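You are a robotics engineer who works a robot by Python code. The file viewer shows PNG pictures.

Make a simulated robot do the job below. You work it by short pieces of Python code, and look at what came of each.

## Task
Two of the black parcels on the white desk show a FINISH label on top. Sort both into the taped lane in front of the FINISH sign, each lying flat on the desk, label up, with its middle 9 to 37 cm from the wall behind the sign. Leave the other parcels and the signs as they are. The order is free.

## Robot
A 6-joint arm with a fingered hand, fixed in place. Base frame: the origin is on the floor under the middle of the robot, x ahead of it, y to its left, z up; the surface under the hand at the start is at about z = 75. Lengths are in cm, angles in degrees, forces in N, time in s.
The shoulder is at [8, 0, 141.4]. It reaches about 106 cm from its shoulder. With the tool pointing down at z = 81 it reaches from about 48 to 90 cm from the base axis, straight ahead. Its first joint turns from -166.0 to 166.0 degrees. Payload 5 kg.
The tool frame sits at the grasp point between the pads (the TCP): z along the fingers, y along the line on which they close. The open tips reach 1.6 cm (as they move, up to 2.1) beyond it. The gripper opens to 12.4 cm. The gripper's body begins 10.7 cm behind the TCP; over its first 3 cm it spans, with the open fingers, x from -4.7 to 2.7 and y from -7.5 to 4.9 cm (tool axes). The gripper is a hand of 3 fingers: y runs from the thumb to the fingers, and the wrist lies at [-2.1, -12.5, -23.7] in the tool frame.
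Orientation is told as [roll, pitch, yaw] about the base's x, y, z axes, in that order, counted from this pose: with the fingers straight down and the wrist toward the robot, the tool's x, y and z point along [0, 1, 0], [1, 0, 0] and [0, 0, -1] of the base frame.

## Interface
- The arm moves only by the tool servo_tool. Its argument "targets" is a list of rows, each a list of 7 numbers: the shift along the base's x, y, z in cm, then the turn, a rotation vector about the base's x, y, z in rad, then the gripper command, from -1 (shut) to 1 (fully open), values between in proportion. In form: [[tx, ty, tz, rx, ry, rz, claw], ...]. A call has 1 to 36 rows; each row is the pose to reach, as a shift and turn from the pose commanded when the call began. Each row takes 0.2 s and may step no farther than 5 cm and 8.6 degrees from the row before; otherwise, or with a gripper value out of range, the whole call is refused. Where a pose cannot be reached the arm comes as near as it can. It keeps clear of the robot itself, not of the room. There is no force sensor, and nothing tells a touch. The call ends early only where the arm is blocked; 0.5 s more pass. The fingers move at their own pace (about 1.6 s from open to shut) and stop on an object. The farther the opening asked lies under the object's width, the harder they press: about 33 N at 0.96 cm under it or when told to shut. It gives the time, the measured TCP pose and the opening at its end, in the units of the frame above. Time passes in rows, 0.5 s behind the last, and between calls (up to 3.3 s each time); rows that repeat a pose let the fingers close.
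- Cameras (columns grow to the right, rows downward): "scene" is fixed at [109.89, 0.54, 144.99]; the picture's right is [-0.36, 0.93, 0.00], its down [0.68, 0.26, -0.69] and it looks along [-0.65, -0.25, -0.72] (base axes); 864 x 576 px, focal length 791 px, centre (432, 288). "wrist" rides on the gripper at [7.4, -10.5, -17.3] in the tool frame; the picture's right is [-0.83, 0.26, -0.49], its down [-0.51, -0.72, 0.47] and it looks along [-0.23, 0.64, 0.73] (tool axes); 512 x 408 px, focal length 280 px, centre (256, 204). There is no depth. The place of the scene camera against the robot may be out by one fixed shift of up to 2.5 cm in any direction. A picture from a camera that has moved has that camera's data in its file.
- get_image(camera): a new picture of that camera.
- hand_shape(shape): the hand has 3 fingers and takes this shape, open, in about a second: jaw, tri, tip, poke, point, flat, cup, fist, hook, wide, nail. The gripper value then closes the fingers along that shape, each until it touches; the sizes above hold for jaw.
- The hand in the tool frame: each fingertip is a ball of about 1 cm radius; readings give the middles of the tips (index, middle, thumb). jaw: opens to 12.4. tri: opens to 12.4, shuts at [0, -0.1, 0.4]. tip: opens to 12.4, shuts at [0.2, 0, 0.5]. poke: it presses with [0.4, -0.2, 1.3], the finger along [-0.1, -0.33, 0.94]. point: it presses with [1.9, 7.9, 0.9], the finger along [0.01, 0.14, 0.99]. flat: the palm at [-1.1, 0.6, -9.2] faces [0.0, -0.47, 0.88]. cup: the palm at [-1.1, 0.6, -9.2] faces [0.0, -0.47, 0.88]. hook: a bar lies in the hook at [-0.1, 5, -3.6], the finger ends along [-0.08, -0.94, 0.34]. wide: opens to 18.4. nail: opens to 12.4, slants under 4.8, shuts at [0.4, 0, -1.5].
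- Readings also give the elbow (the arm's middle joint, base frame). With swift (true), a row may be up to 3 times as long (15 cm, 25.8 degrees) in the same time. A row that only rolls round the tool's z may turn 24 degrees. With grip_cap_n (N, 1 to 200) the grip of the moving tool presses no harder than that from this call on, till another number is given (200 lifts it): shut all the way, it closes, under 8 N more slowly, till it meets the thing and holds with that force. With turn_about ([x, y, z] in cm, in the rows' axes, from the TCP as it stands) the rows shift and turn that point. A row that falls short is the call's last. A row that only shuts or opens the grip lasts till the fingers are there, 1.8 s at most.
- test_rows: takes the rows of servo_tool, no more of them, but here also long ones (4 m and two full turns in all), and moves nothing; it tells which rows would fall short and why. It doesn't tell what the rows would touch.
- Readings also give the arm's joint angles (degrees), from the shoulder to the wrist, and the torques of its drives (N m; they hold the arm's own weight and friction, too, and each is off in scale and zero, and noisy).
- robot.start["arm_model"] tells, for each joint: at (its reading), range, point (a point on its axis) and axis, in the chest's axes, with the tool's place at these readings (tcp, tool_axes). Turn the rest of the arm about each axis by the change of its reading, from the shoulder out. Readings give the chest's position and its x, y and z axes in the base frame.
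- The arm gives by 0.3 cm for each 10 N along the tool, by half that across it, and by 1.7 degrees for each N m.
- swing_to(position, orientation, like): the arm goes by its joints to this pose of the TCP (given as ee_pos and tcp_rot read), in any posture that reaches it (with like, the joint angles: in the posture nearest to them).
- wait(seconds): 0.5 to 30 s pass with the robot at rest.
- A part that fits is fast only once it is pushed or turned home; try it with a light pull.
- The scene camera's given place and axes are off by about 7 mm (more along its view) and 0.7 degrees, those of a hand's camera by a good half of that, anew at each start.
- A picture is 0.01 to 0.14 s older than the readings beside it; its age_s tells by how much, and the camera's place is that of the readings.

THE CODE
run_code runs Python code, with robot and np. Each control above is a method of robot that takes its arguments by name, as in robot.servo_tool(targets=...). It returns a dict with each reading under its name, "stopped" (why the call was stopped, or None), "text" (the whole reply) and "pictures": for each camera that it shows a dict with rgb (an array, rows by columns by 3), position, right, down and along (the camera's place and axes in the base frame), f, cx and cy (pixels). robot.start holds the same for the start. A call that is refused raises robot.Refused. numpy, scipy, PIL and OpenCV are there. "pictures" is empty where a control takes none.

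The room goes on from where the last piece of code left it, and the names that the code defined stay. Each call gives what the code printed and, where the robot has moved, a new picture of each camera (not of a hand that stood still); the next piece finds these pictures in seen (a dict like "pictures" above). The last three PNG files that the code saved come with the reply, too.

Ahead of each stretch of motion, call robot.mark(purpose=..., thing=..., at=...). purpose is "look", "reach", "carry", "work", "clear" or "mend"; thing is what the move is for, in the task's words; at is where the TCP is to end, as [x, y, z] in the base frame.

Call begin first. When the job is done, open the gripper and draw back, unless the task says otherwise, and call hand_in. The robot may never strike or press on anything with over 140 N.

Request:
begin()

```text
The code runs in /workdir/runs/start0.
t: 0.0
ee_pos: [64.99, -36.52, 102.45]
tcp_rot: [0.0, 0.1, 0.0]
grip_width: 12.36
shape: jaw
fingertips: [[0.89, 7.13, 0.36], [-1.54, 7.2, 0.51], [-0.06, -7.19, 0.25]]
joint angles: [41.1, 33.4, 0.0, 90.7, 23.4, -94.1, -33.1]
joint torques: [-0.74, 27.05, 0.32, 10.68, 0.77, 1.12, 0.13]
elbow: [27.6, -17.16, 108.76]
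chest position: [-0.01, 0.03, 141.38]
chest axes: [[1.0, 0.0002, 0.0], [-0.0002, 1.0, 0.0], [0.0, 0.0, 1.0]]
at 0 s; pictures: scene, wrist
```

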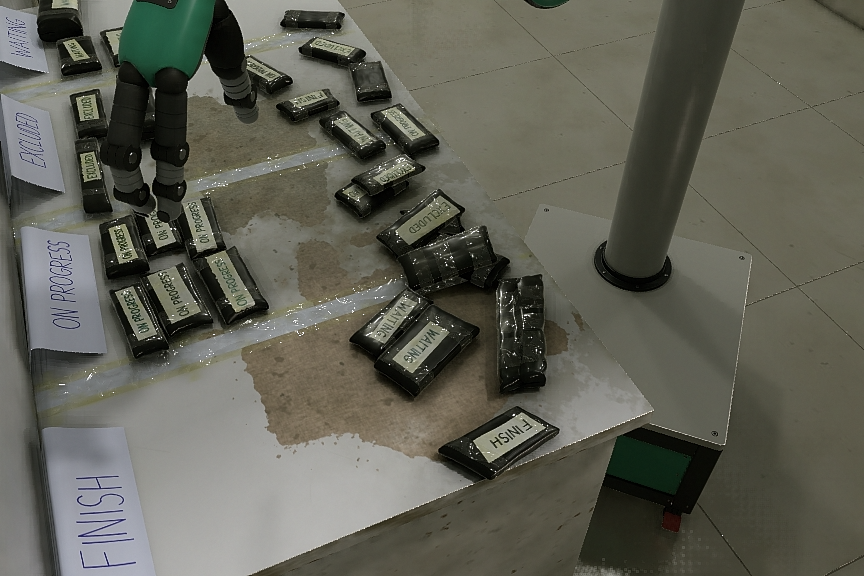

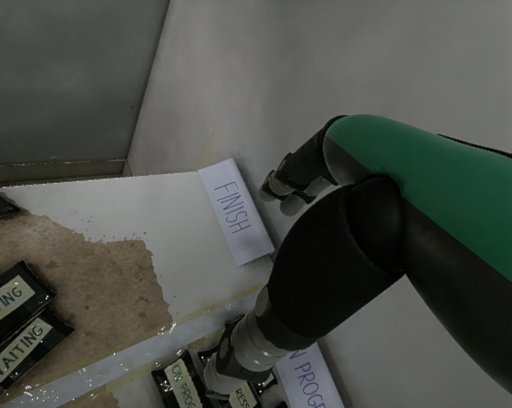

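```python
from PIL import Image
import json
S=robot.start
print(S.keys())
for k,v in S.items():
    if k!='pictures': print(k, v)
for c,p in S['pictures'].items():
    print(c,{k:v for k,v in p.items() if k!='rgb'})
sc=S['pictures']['scene']; wr=S['pictures']['wrist']
def crop(p,box,s,name,g=1.0):
    a=p['rgb'].astype(float)/255
    a=(a**g*255).astype(np.uint8)
    im=Image.fromarray(a).crop(box)
    im=im.resize((im.width*s,im.height*s),Image.BICUBIC); im.save(name)
crop(sc,(220,0,480,230),5,'a.png',0.7)
crop(sc,(320,170,660,500),4,'b.png',0.7)
crop(wr,(0,0,512,408),2,'c.png',0.7)
```

```text
dict_keys(['stopped', 'text', 't', 'ee_pos', 'tcp_rot', 'grip_width', 'shape', 'fingertips', 'joint angles', 'joint torques', 'elbow', 'chest position', 'chest axes', 'pictures', 'arm_model'])
stopped None
text t: 0.0
ee_pos: [64.99, -36.52, 102.45]
tcp_rot: [0.0, 0.1, 0.0]
grip_width: 12.36
shape: jaw
fingertips: [[0.89, 7.13, 0.36], [-1.54, 7.2, 0.51], [-0.06, -7.19, 0.25]]
joint angles: [41.1, 33.4, 0.0, 90.7, 23.4, -94.1, -33.1]
joint torques: [-0.74, 27.05, 0.32, 10.68, 0.77, 1.12, 0.13]
elbow: [27.6, -17.16, 108.76]
chest position: [-0.01, 0.03, 141.38]
chest axes: [[1.0, 0.0002, 0.0], [-0.0002, 1.0, 0.0], [0.0, 0.0, 1.0]]
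t 0.0
ee_pos [64.99, -36.52, 102.45]
tcp_rot [0.0, 0.1, 0.0]
grip_width 12.36
shape jaw
fingertips [[0.89, 7.13, 0.36], [-1.54, 7.2, 0.51], [-0.06, -7.19, 0.25]]
joint angles [41.1, 33.4, 0.0, 90.7, 23.4, -94.1, -33.1]
joint torques [-0.74, 27.05, 0.32, 10.68, 0.77, 1.12, 0.13]
elbow [27.6, -17.16, 108.76]
chest position [-0.01, 0.03, 141.38]
chest axes [[1.0, 0.0002, 0.0], [-0.0002, 1.0, 0.0], [0.0, 0.0, 1.0]]
arm_model {'at': [41.08, 33.42, 0.0, 90.69, 23.35, -94.14, -33.05], 'range': [[-164.0, 164.0], [-66.0, 124.0], [0.0, 0.0], [2.0, 147.0], [-164.0, 164.0], [-115.0, 55.0], [-172.0, 172.0]], 'point': [[8.0, 0.01, 10.69], [8.0, 0.01, 0.02], [13.17, -4.5, -10.37], [27.72, -17.19, -32.43], [36.74, -25.05, -29.11], [52.36, -38.67, -15.07], [56.57, -38.67, -20.66]], 'axis': [[0.0, 0.0, -1.0], [-0.6571, -0.7538, 0.0], [0.0, 0.0, 0.0], [-0.6571, -0.7538, 0.0], [0.6241, -0.544, 0.5609], [-0.4357, -0.8381, -0.3282], [0.6018, -0.0002, -0.7986]], 'slides': [False, False, False, False, False, False, False], 'tcp': [64.84, -36.54, -38.82], 'tool_axes': [[0.0001, 1.0, -0.0001], [1.0, -0.0001, 0.0], [0.0, -0.0001, -1.0]]}
scene {'position': array([109.89,   0.54, 144.99]), 'right': array([-0.3551,  0.9348,  0.    ]), 'down': array([ 0.6758,  0.2567, -0.6909]), 'along': array([-0.6459, -0.2454, -0.7229]), 'f': 791.3, 'cx': 432.0, 'cy': 288.0, 'age_s': 0.03}
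wrist {'position': array([ 54.37, -29.23, 120.04]), 'right': array([ 0.2618, -0.83  ,  0.4925]), 'down': array([-0.721 , -0.5074, -0.4718]), 'along': array([ 0.6416, -0.2316, -0.7313]), 'f': 279.9, 'cx': 256.0, 'cy': 204.0, 'age_s': 0.02}
at 0 s; pictures: a.png, b.png, c.png
```

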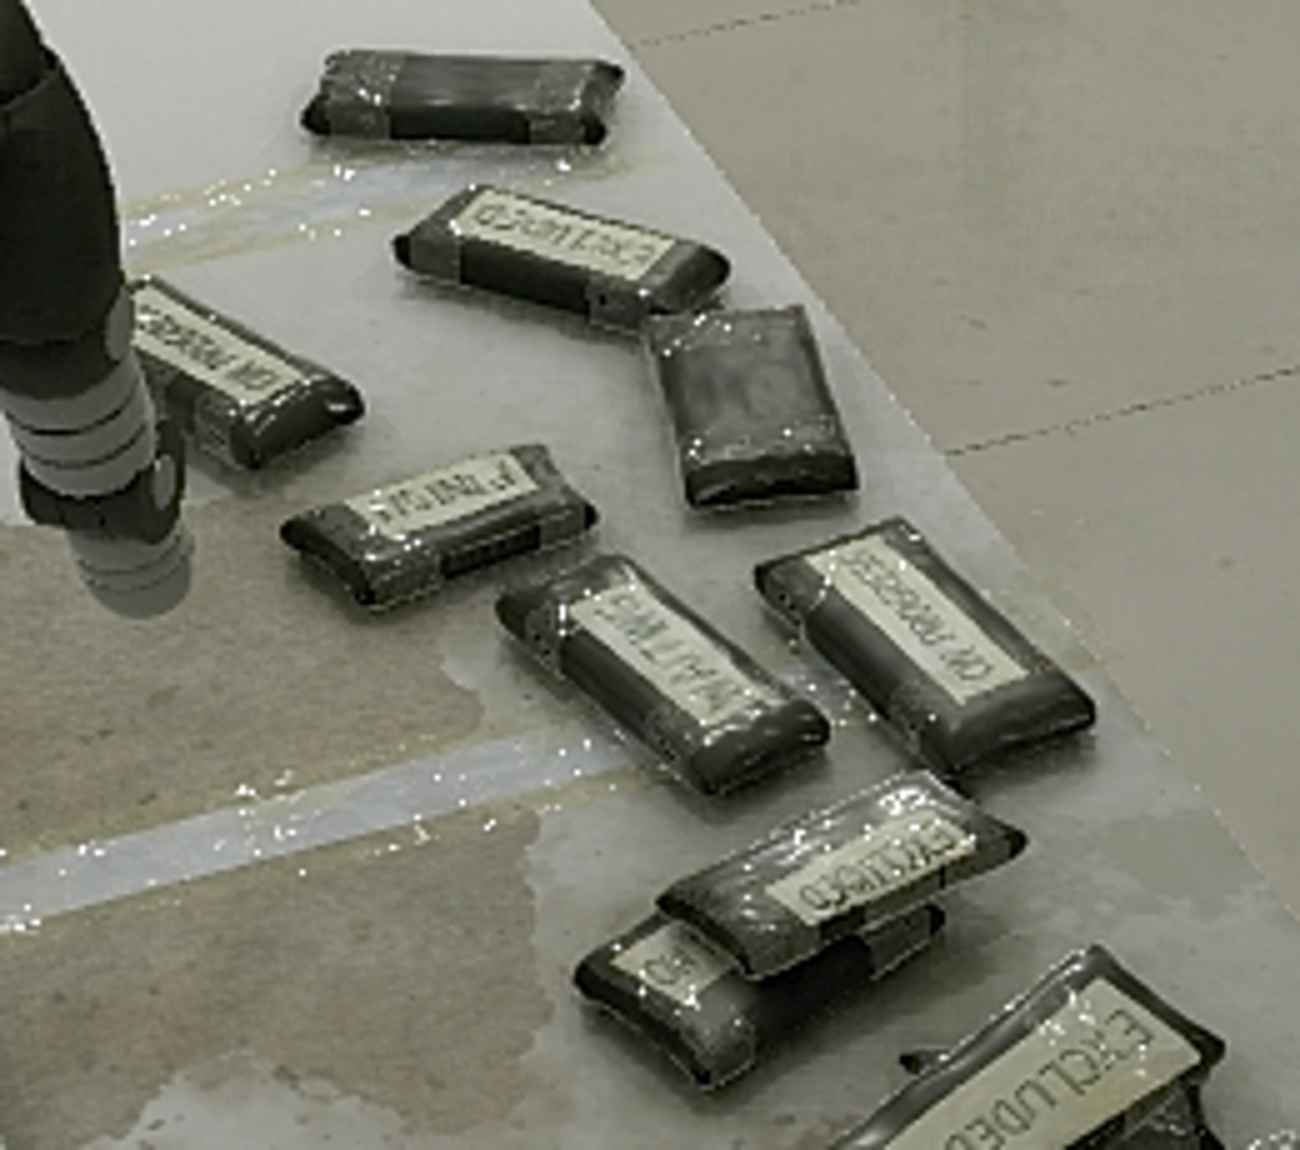

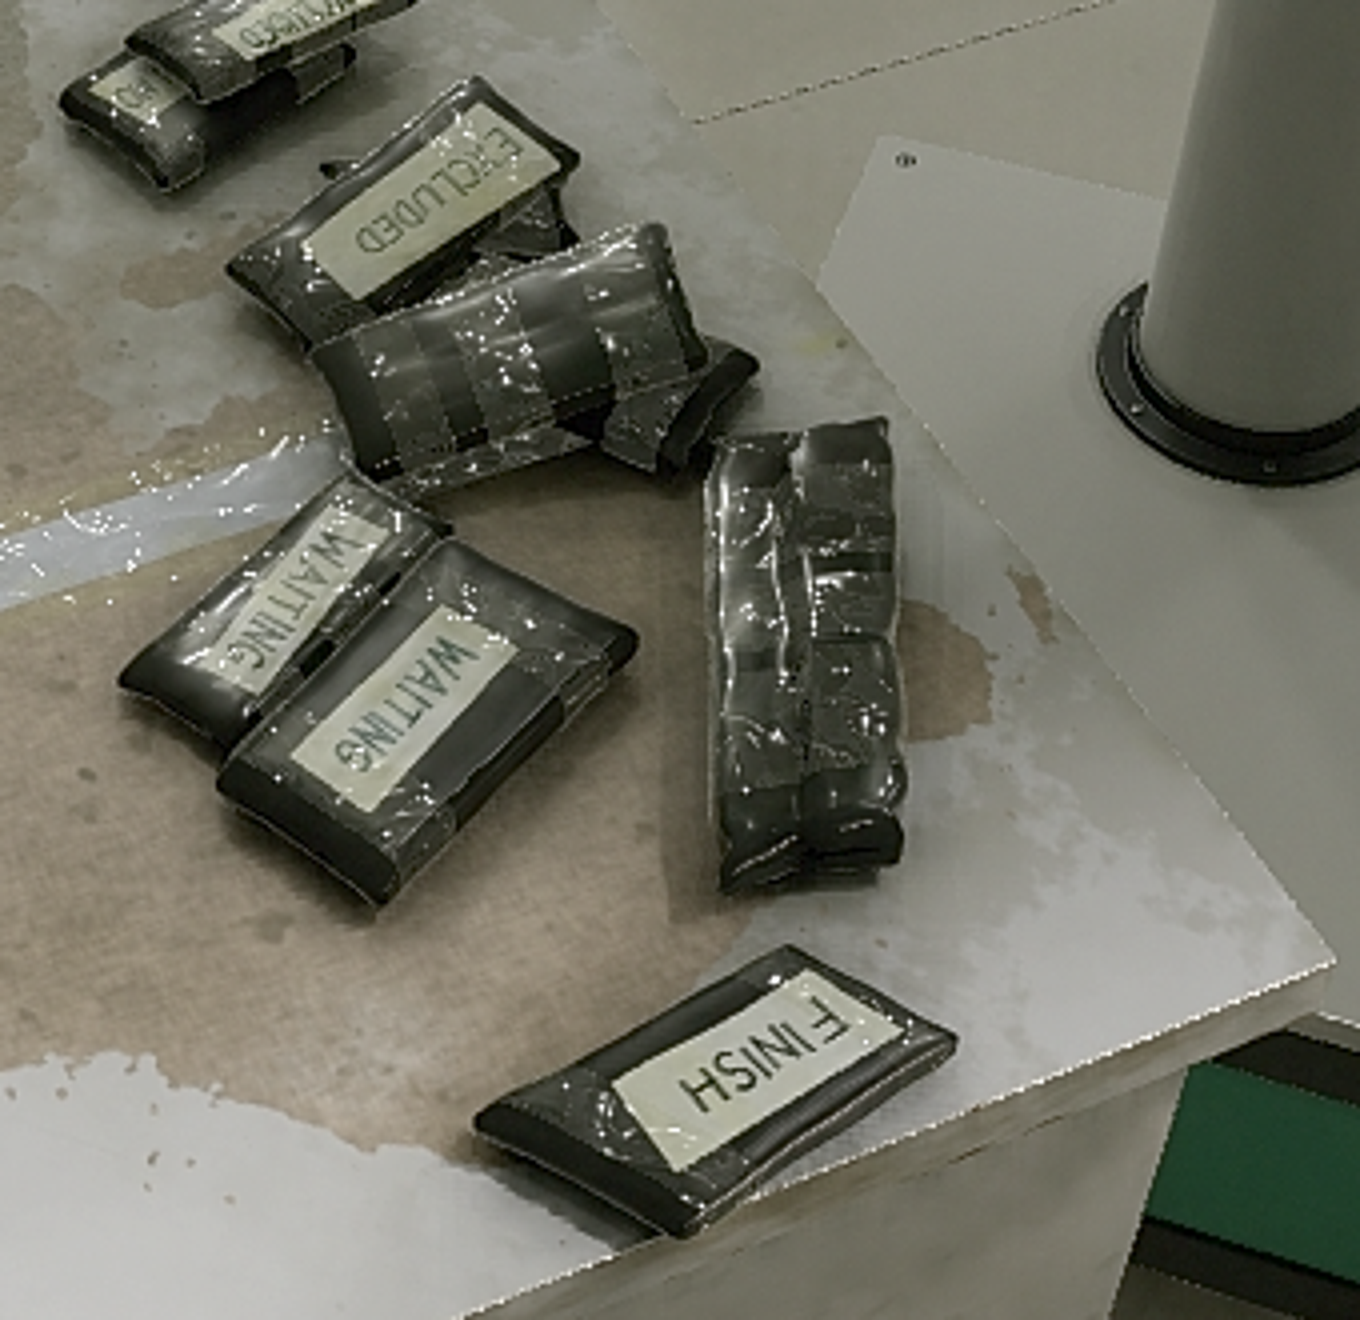

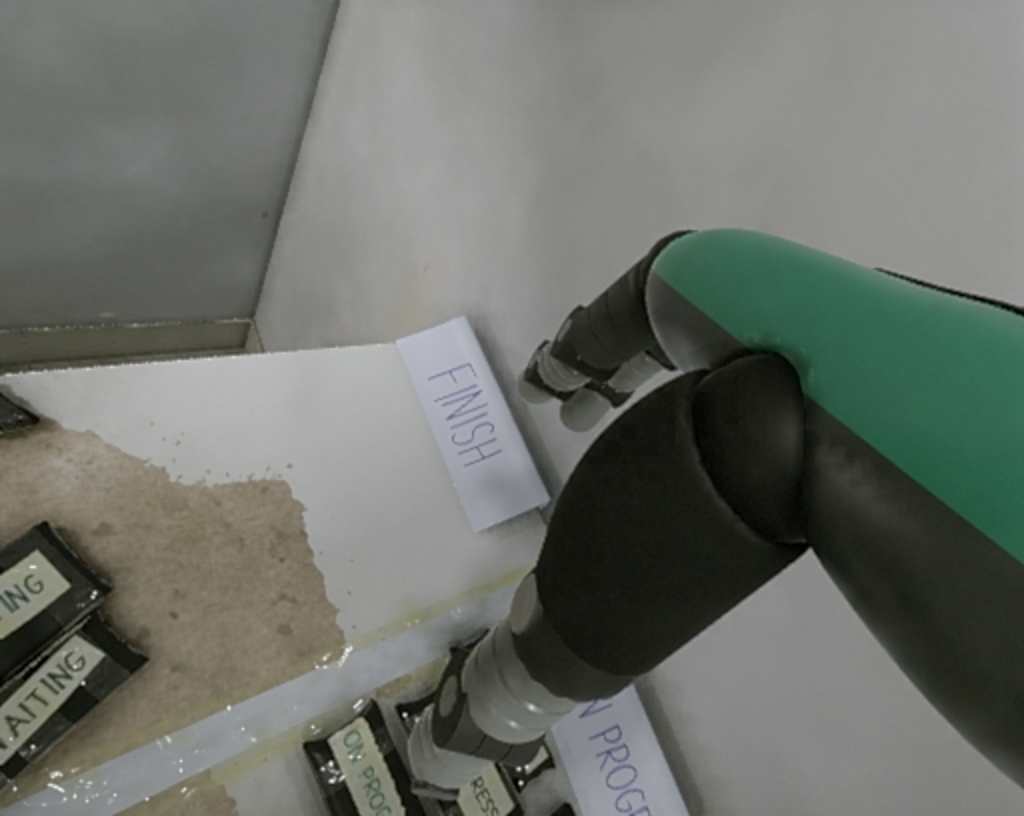

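```python
import cv2
from scipy.spatial.transform import Rotation as Rot
def ray(p,u,v):
    d=np.array(p['along'])+np.array(p['right'])*(u-p['cx'])/p['f']+np.array(p['down'])*(v-p['cy'])/p['f']
    return d
def bp(p,u,v,z):
    d=ray(p,u,v); o=np.array(p['position']); return o+d*(z-o[2])/d[2]
def pj(p,X):
    X=np.asarray(X,float)-np.array(p['position'])
    a=X@np.array(p['along'])
    return np.stack([p['cx']+p['f']*(X@np.array(p['right']))/a,p['cy']+p['f']*(X@np.array(p['down']))/a],-1)
def top(p,z,x0,x1,y0,y1,s,name=None,grid=5,g=0.7):
    # picture: x up, y to the left
    H=int((x1-x0)*s);W=int((y1-y0)*s)
    xs=x1-(np.arange(H)+.5)/s; ys=y1-(np.arange(W)+.5)/s
    X,Y=np.meshgrid(xs,ys,indexing='ij')
    P=np.stack([X,Y,np.full_like(X,z)],-1)
    uv=pj(p,P).astype(np.float32)
    a=(((p['rgb']/255.)**g)*255).astype(np.uint8)
    im=cv2.remap(a,uv[...,0]-.5,uv[...,1]-.5,cv2.INTER_CUBIC)
    im[((P-np.array(p['position']))@np.array(p['along']))<1]=0
    if grid:
        o=im.copy()
        for x in np.arange(np.ceil(x0/grid)*grid,x1,grid):
            r=int((x1-x)*s); cv2.line(o,(0,r),(W,r),(255,255,0),1)
        for y in np.arange(np.ceil(y0/grid)*grid,y1,grid):
            c=int((y1-y)*s); cv2.line(o,(c,0),(c,H),(255,255,0),1)
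        im=cv2.addWeighted(im,.75,o,.25,0)
        for x in np.arange(np.ceil(x0/grid)*grid,x1,grid):
            r=int((x1-x)*s); cv2.putText(im,'%g'%x,(2,r-2),0,.45,(255,60,60),1)
        for y in np.arange(np.ceil(y0/grid)*grid,y1,grid):
            c=int((y1-y)*s); cv2.putText(im,'%g'%y,(c+2,12),0,.45,(255,60,60),1)
    if name: Image.fromarray(im).save(name)
    return im
top(sc,75,20,110,-110,25,10,'a.png')
top(wr,75,20,110,-110,25,10,'b.png')
crop(sc,(0,0,260,260),5,'c.png',0.7)
```

```text
at 0 s; pictures: a.png, b.png, c.png
```

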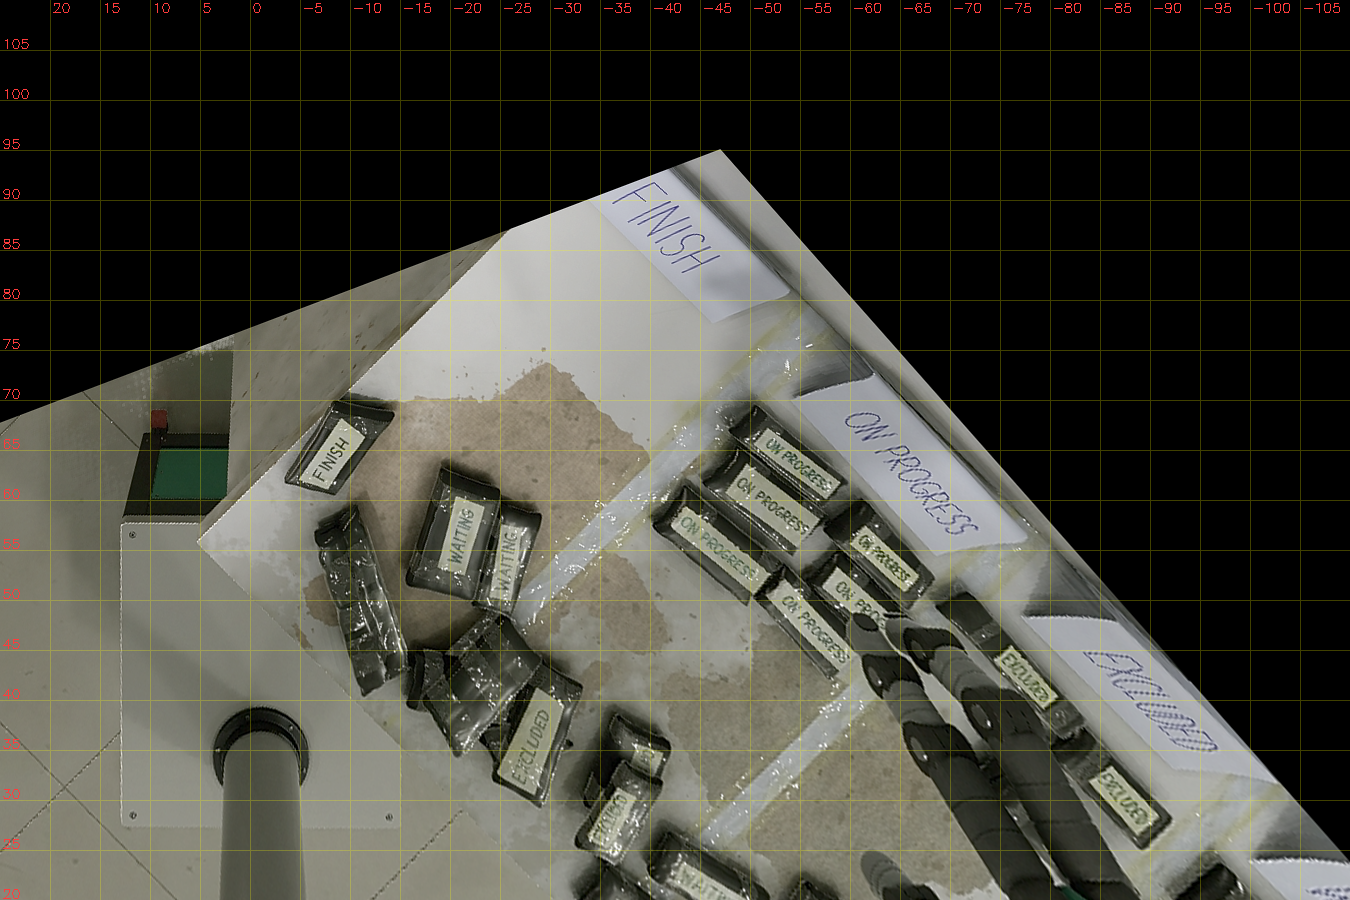

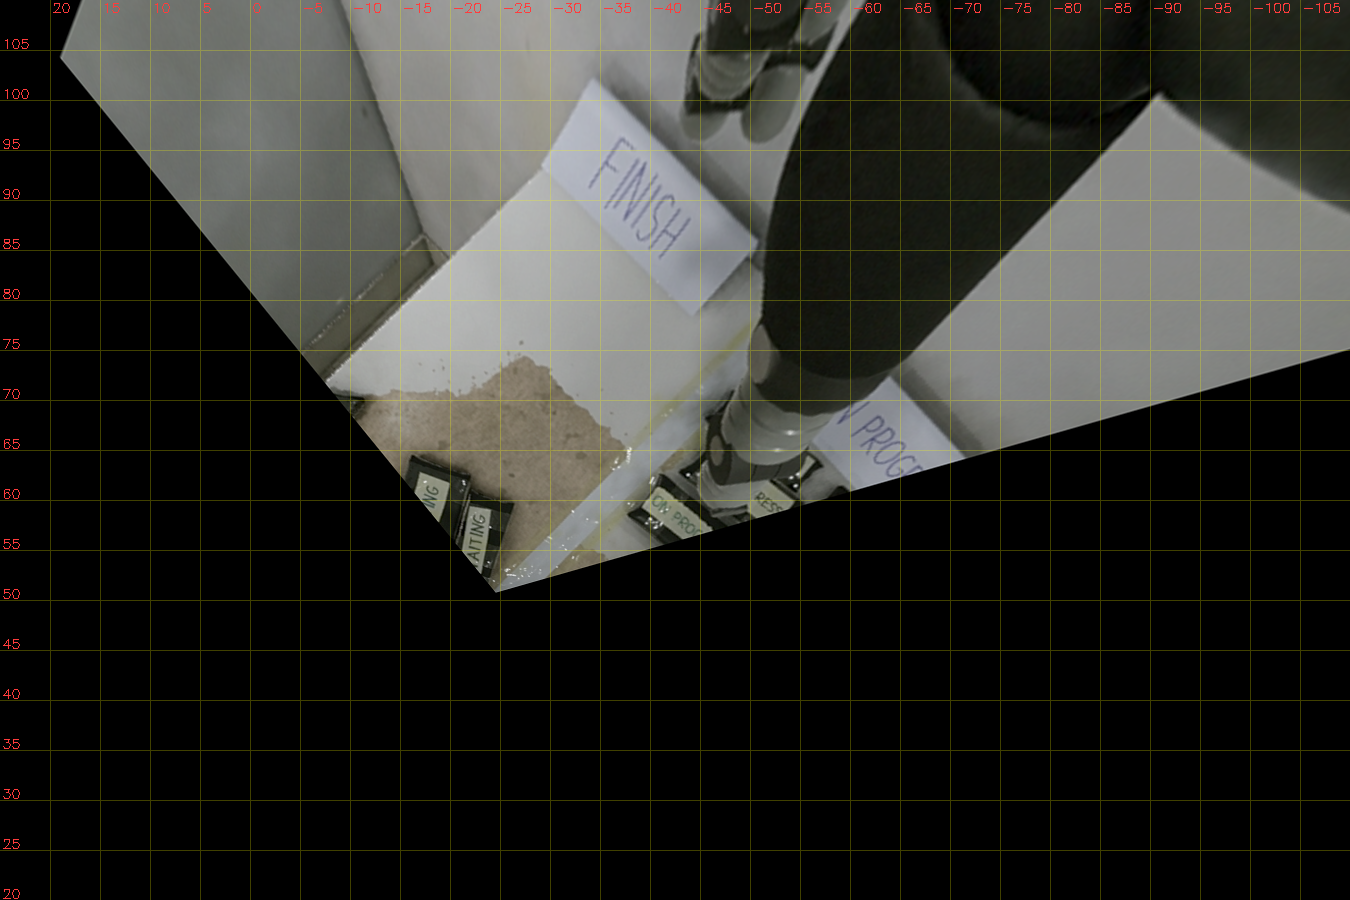

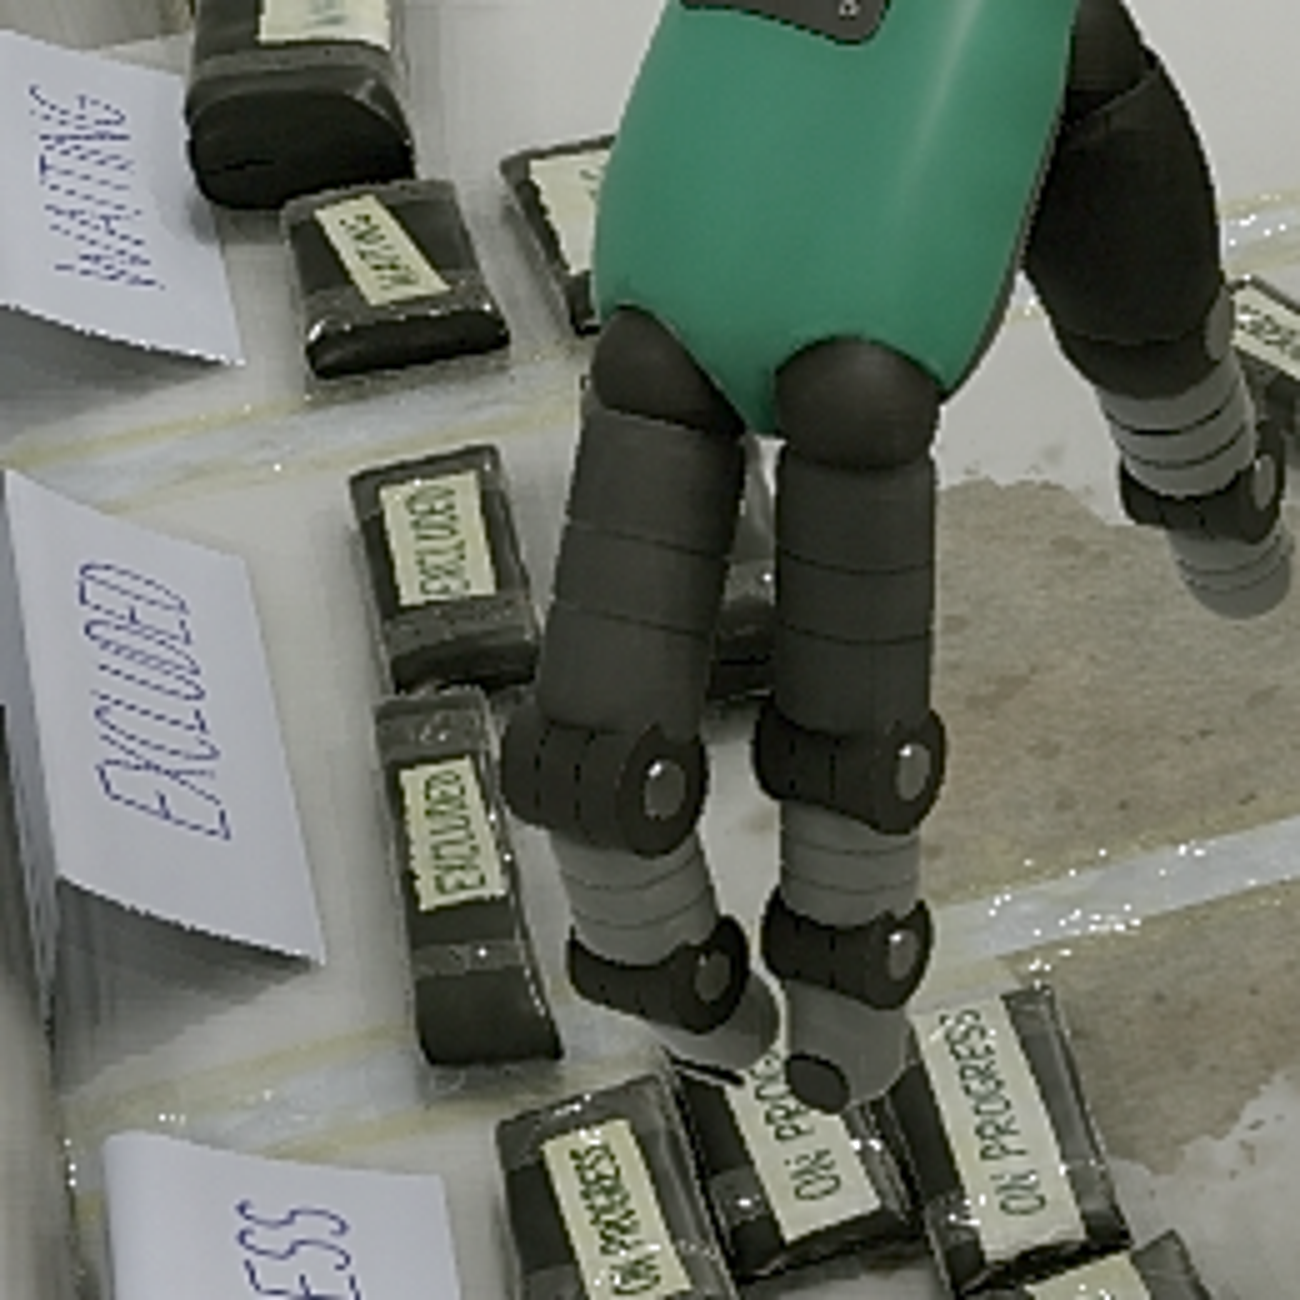

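```python
R0=np.array([[0,1,0],[1,0,0],[0,0,-1.]]).T
def Rtool(rpy): return Rot.from_euler('xyz',rpy,degrees=True).as_matrix()@R0
def tips(r): return np.array(r['ee_pos'])+np.array(r['fingertips'])@Rtool(r['tcp_rot']).T
T=tips(S);print(T)
print(pj(sc,T),pj(wr,T))
def avg(cam,n=6):
    ps=[robot.get_image(camera=cam)['pictures'][cam] for i in range(n)]
    p=dict(ps[-1]); p['rgb']=np.mean([q['rgb'].astype(float) for q in ps],0); return p
sc0=avg('scene');wr0=avg('wrist')
def crop(p,box,s,name,g=0.7,pts=None,ticks=10):
    a=((p['rgb']/255.)**g*255).astype(np.uint8)
    im=Image.fromarray(a).crop(box)
    im=np.array(im.resize((im.width*s,im.height*s),Image.BICUBIC))
    if pts is not None:
        for q in np.atleast_2d(pts):
            cv2.drawMarker(im,(int((q[0]-box[0])*s),int((q[1]-box[1])*s)),(255,0,0),cv2.MARKER_CROSS,12,1)
    Image.fromarray(im).save(name)
crop(sc0,(90,70,290,250),6,'a.png',pts=pj(sc,T))
crop(wr0,(180,140,340,408),5,'b.png',pts=pj(wr,T))
top(sc0,75,-20,50,-110,-20,14,'c.png')
```

```text
[[ 72.11936082 -35.63       102.07755636]
 [ 72.18909892 -38.06       101.92743441]
 [ 57.79957462 -36.58       102.21254929]]
[[180.93270316 224.46777644]
 [155.50785547 219.35159877]
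 [257.98653844 125.00564031]] [[267.97127451 192.42728316]
 [288.19165496 205.86729442]
 [226.56145255 363.73996844]]
at 0 s; pictures: a.png, b.png, c.png
```

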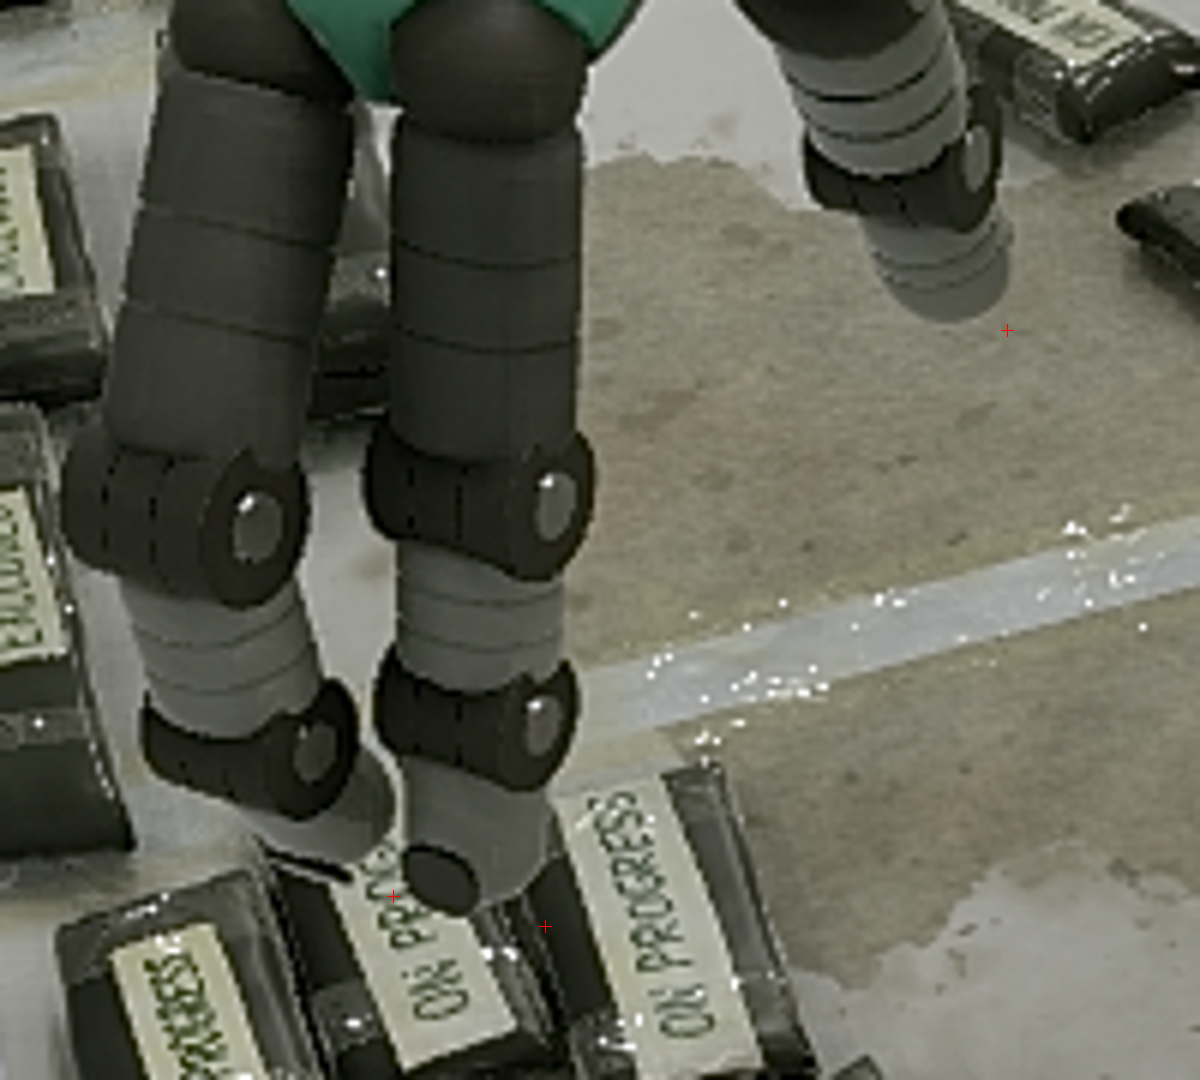

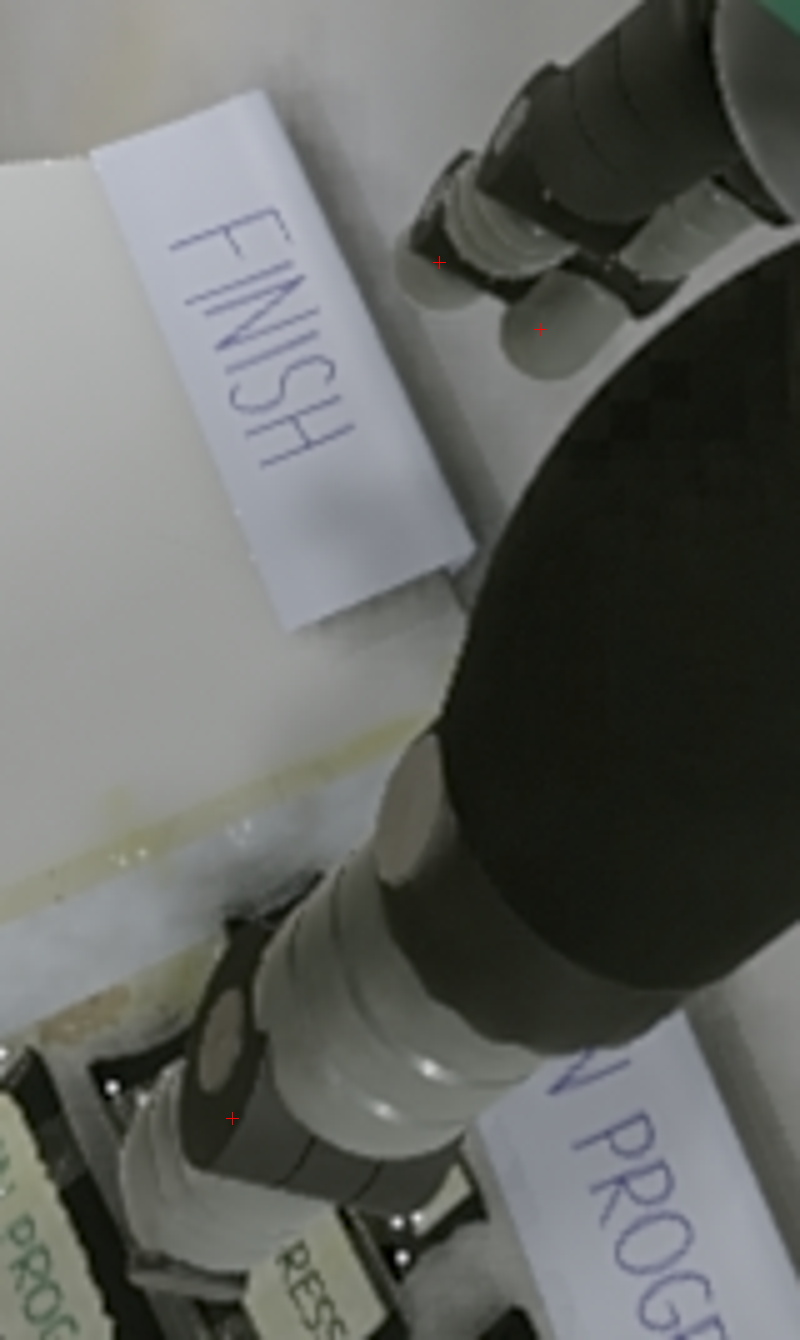

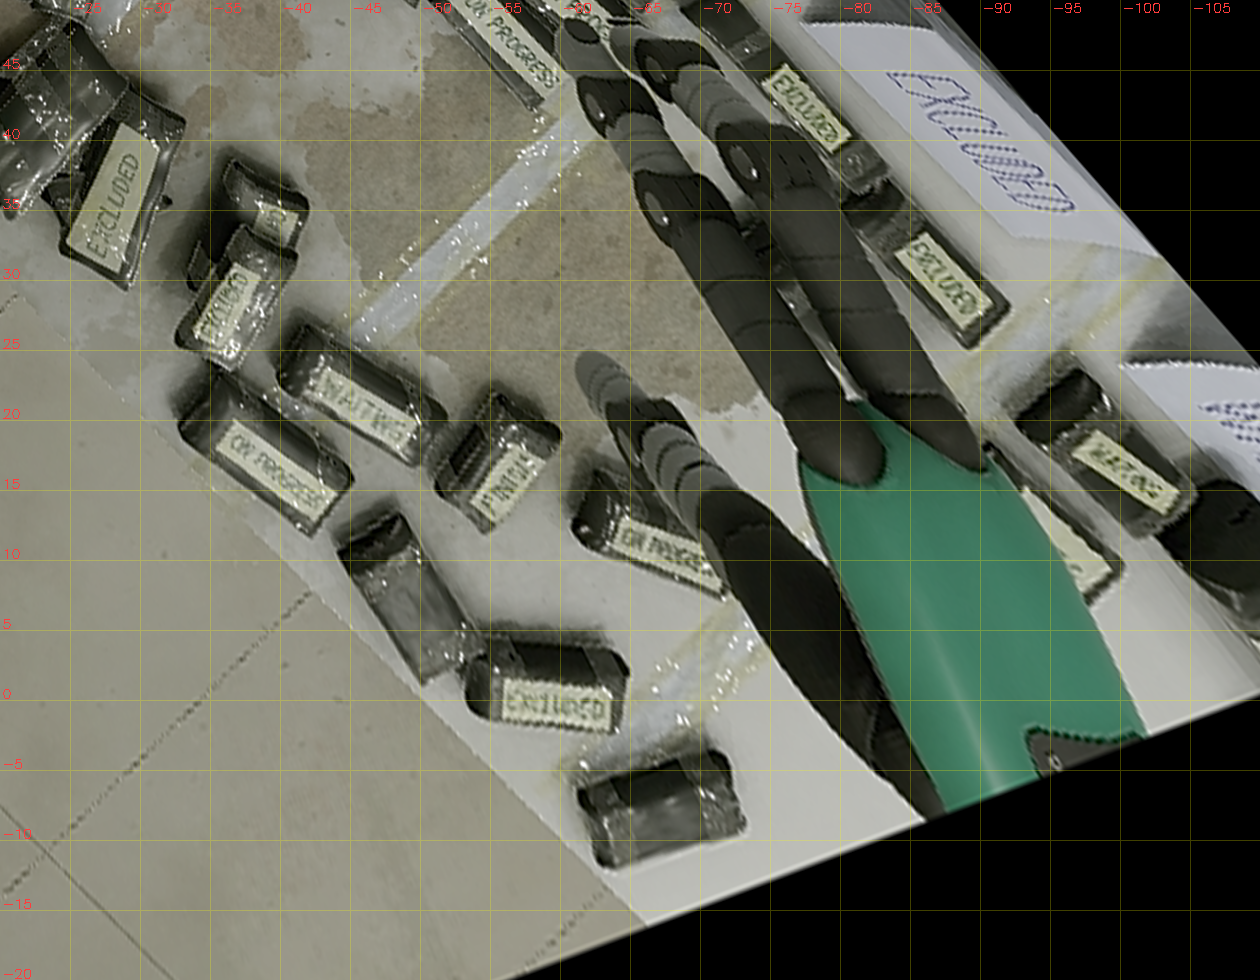

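```python
A=top(sc0,75,48,98,-58,-2,20,'a.png',grid=5)
B=top(wr0,75,48,98,-58,-2,20,'b.png',grid=5)
crop(sc0,(500,170,780,560),3,'c.png')
```

```text
at 0 s; pictures: a.png, b.png, c.png
```

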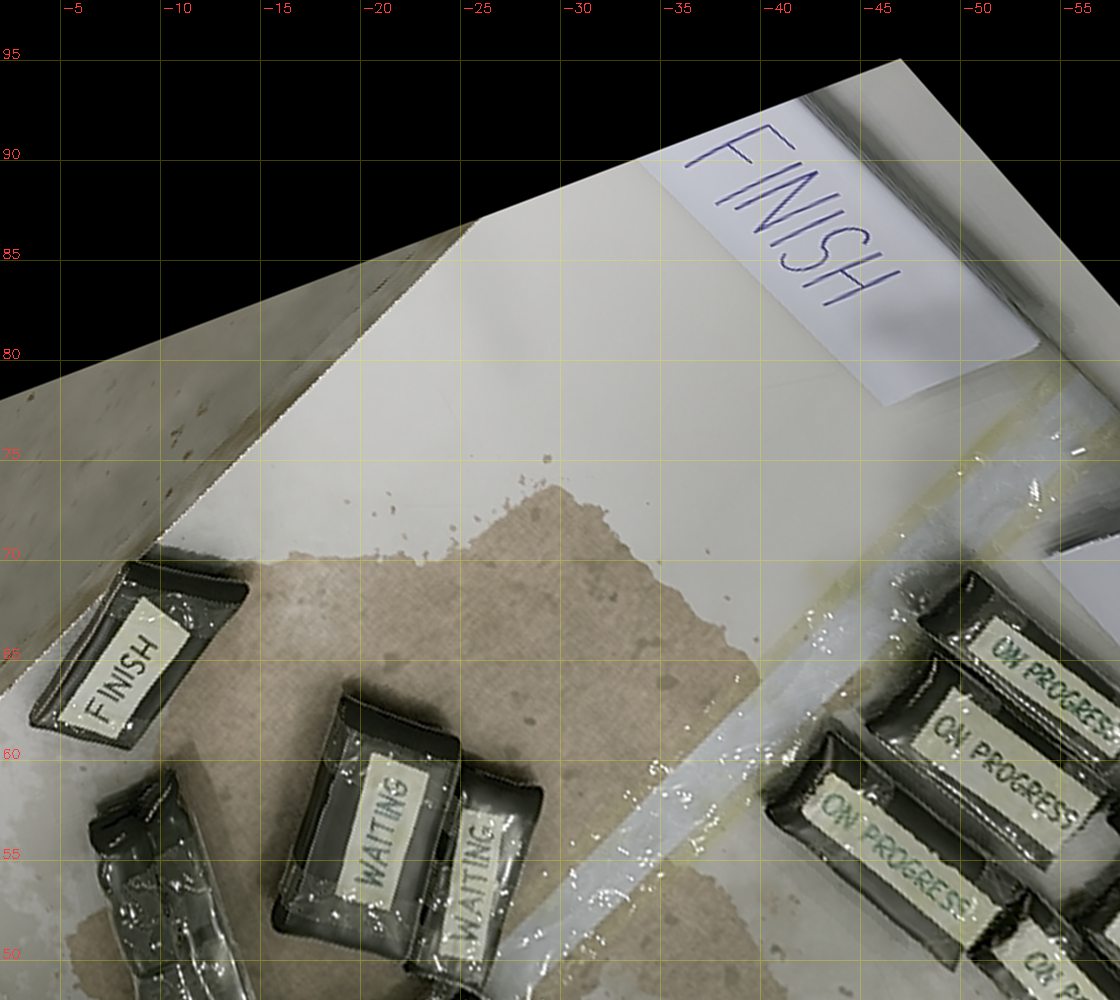

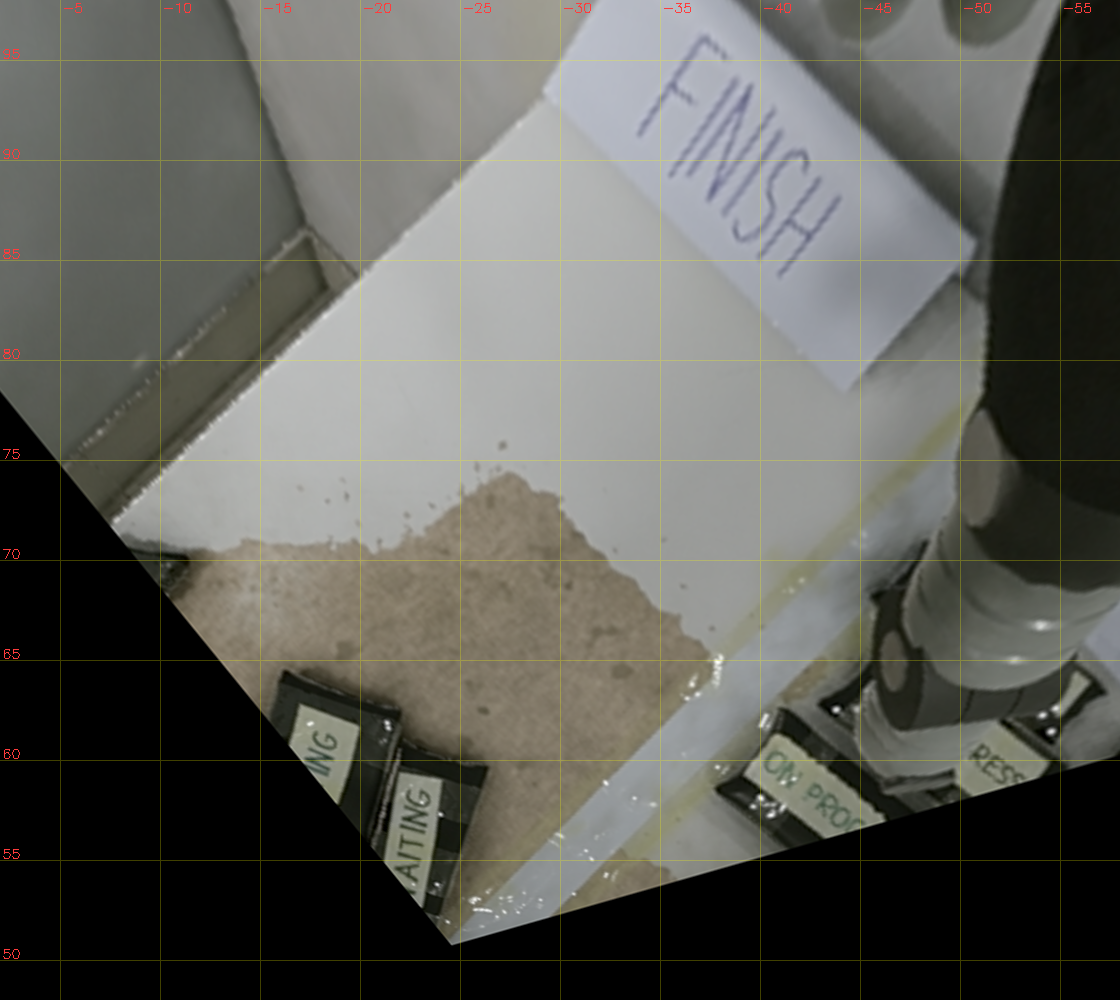

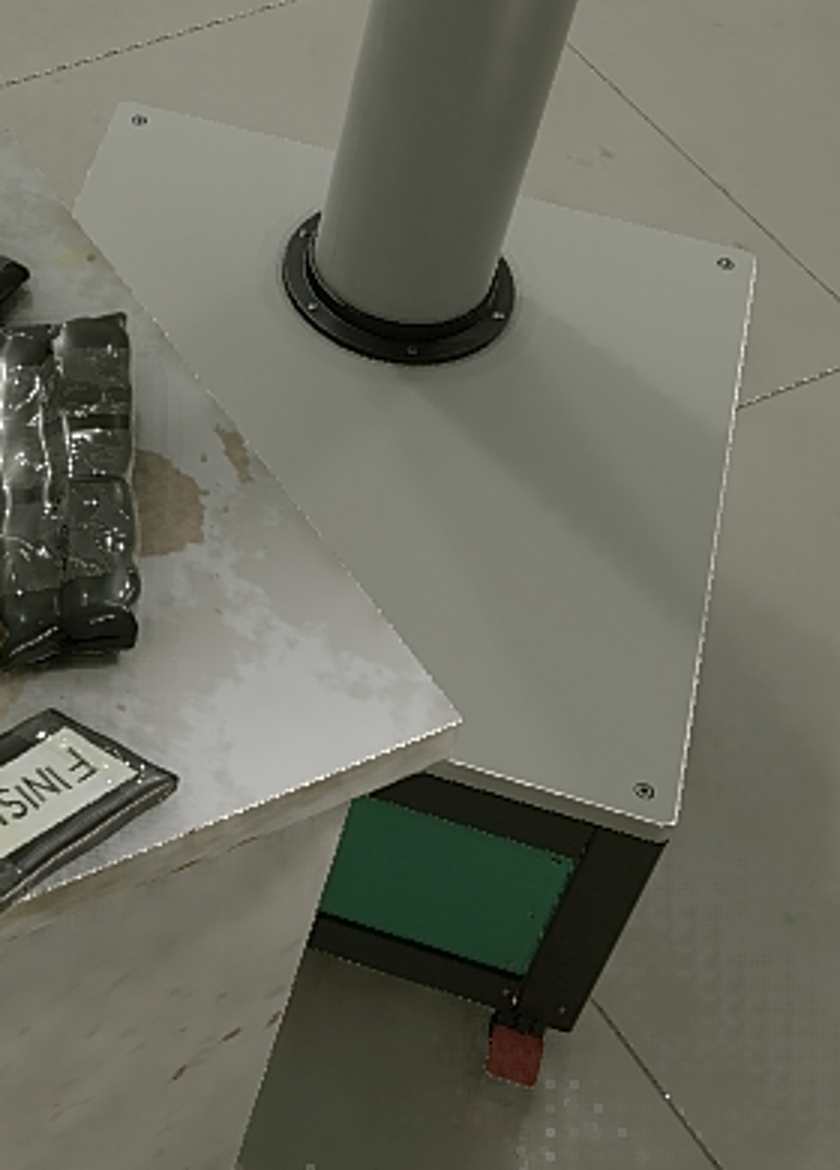

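```python
from scipy.optimize import least_squares
def corr_scene(p,q):
    p=dict(p);R=Rot.from_rotvec(np.radians(q[3:6])).as_matrix()
    p['position']=np.array(p['position'])+q[:3]
    for k in('right','down','along'): p[k]=R@np.array(p[k])
    return p
def corr_wrist(p,q):
    p=dict(p);C=np.stack([p['right'],p['down'],p['along']],1)
    p['position']=np.array(p['position'])+C@q[:3]
    C=C@Rot.from_rotvec(np.radians(q[3:6])).as_matrix()
    p['right'],p['down'],p['along']=C.T
    return p
M=[((547,459),(502,445)),((529,721),(483,710)),((390,660),(344,650)),((669,682),(621,670)),((727,598),(683,586)),((708,551),(663,539)),((346,501),(300,488)),((376,513),(327,501)),((756,639),(712,628)),((886,406),(845,393))]
def t2w(c,r,z=75,x1=98,y1=-2,s=20): return np.array([x1-r/s,y1-c/s,z])
plane=[(pj(sc0,t2w(*a)),wr0,pj(wr0,t2w(*b))) for a,b in M]
tipobs=[(T[0],(169.7,210.8)),(T[1],(144.2,204.2)),(T[2],(247.3,112.3))]
wtip=[(wr0,T[0],(268.8,192.6)),(wr0,T[1],(289.8,206.2))]
free=[]
def res(q):
    s=corr_scene(sc0,q[:6]);r=[]
    for a,w,b in plane:
        X=bp(s,*a,q[12]); r+=list((pj(corr_wrist(w,q[6:12]),X)-b)/0.7)
    for X,uv in tipobs: r+=list((pj(s,X)-uv)/2.0)
    for w,X,uv in wtip: r+=list((pj(corr_wrist(w,q[6:12]),X)-uv)/1.5)
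    r+=list(q[:3]/1.4)+list(q[3:6]/.45)+list(q[6:9]/.25)+list(q[9:12]/.25)+[(q[12]-75)/.7]
    return np.array(r)
def fit():
    global Q
    o=least_squares(res,np.r_[np.zeros(12),75.]);Q=o.x
    print('q',Q.round(2));print('sd',np.sqrt(np.diag(np.linalg.inv(o.jac.T@o.jac))).round(2),'cost',o.cost, len(o.fun))
    return o
o=fit();print(o.fun.round(1))
SC=corr_scene(sc0,Q[:6]);ZD=Q[12]
top(SC,ZD+1.3,55,77,-18,6,45,'a.png',grid=2)
top(SC,ZD+1.3,6,32,-68,-38,40,'b.png',grid=2)
top(SC,ZD,45,100,-70,10,15,'c.png',grid=5)
```

```text
q [ 1.540e+00  1.750e+00  5.900e-01  5.100e-01  4.000e-02 -9.000e-02
 -6.000e-02  1.000e-02  4.600e-01  9.000e-02  1.300e-01 -1.500e-01
  7.456e+01]
sd [0.47 0.5  0.54 0.26 0.32 0.26 0.13 0.13 0.2  0.22 0.2  0.21 0.35] cost 9.403190342333042 43
[-0.2  0.3 -0.1  0.2 -0.1 -0.6  1.1  0.9 -0.3 -0.2  0.2 -0.1 -0.4 -0.
  1.3  0.4 -0.2 -0.5 -1.  -0.7 -0.4 -0.5 -0.1  0.3 -0.9  1.  -0.4 -0.
 -0.7  0.   1.1  1.3  0.4  1.1  0.1 -0.2 -0.3  0.1  1.8  0.4  0.5 -0.6
 -0.6]
at 0 s; pictures: a.png, b.png, c.png
```

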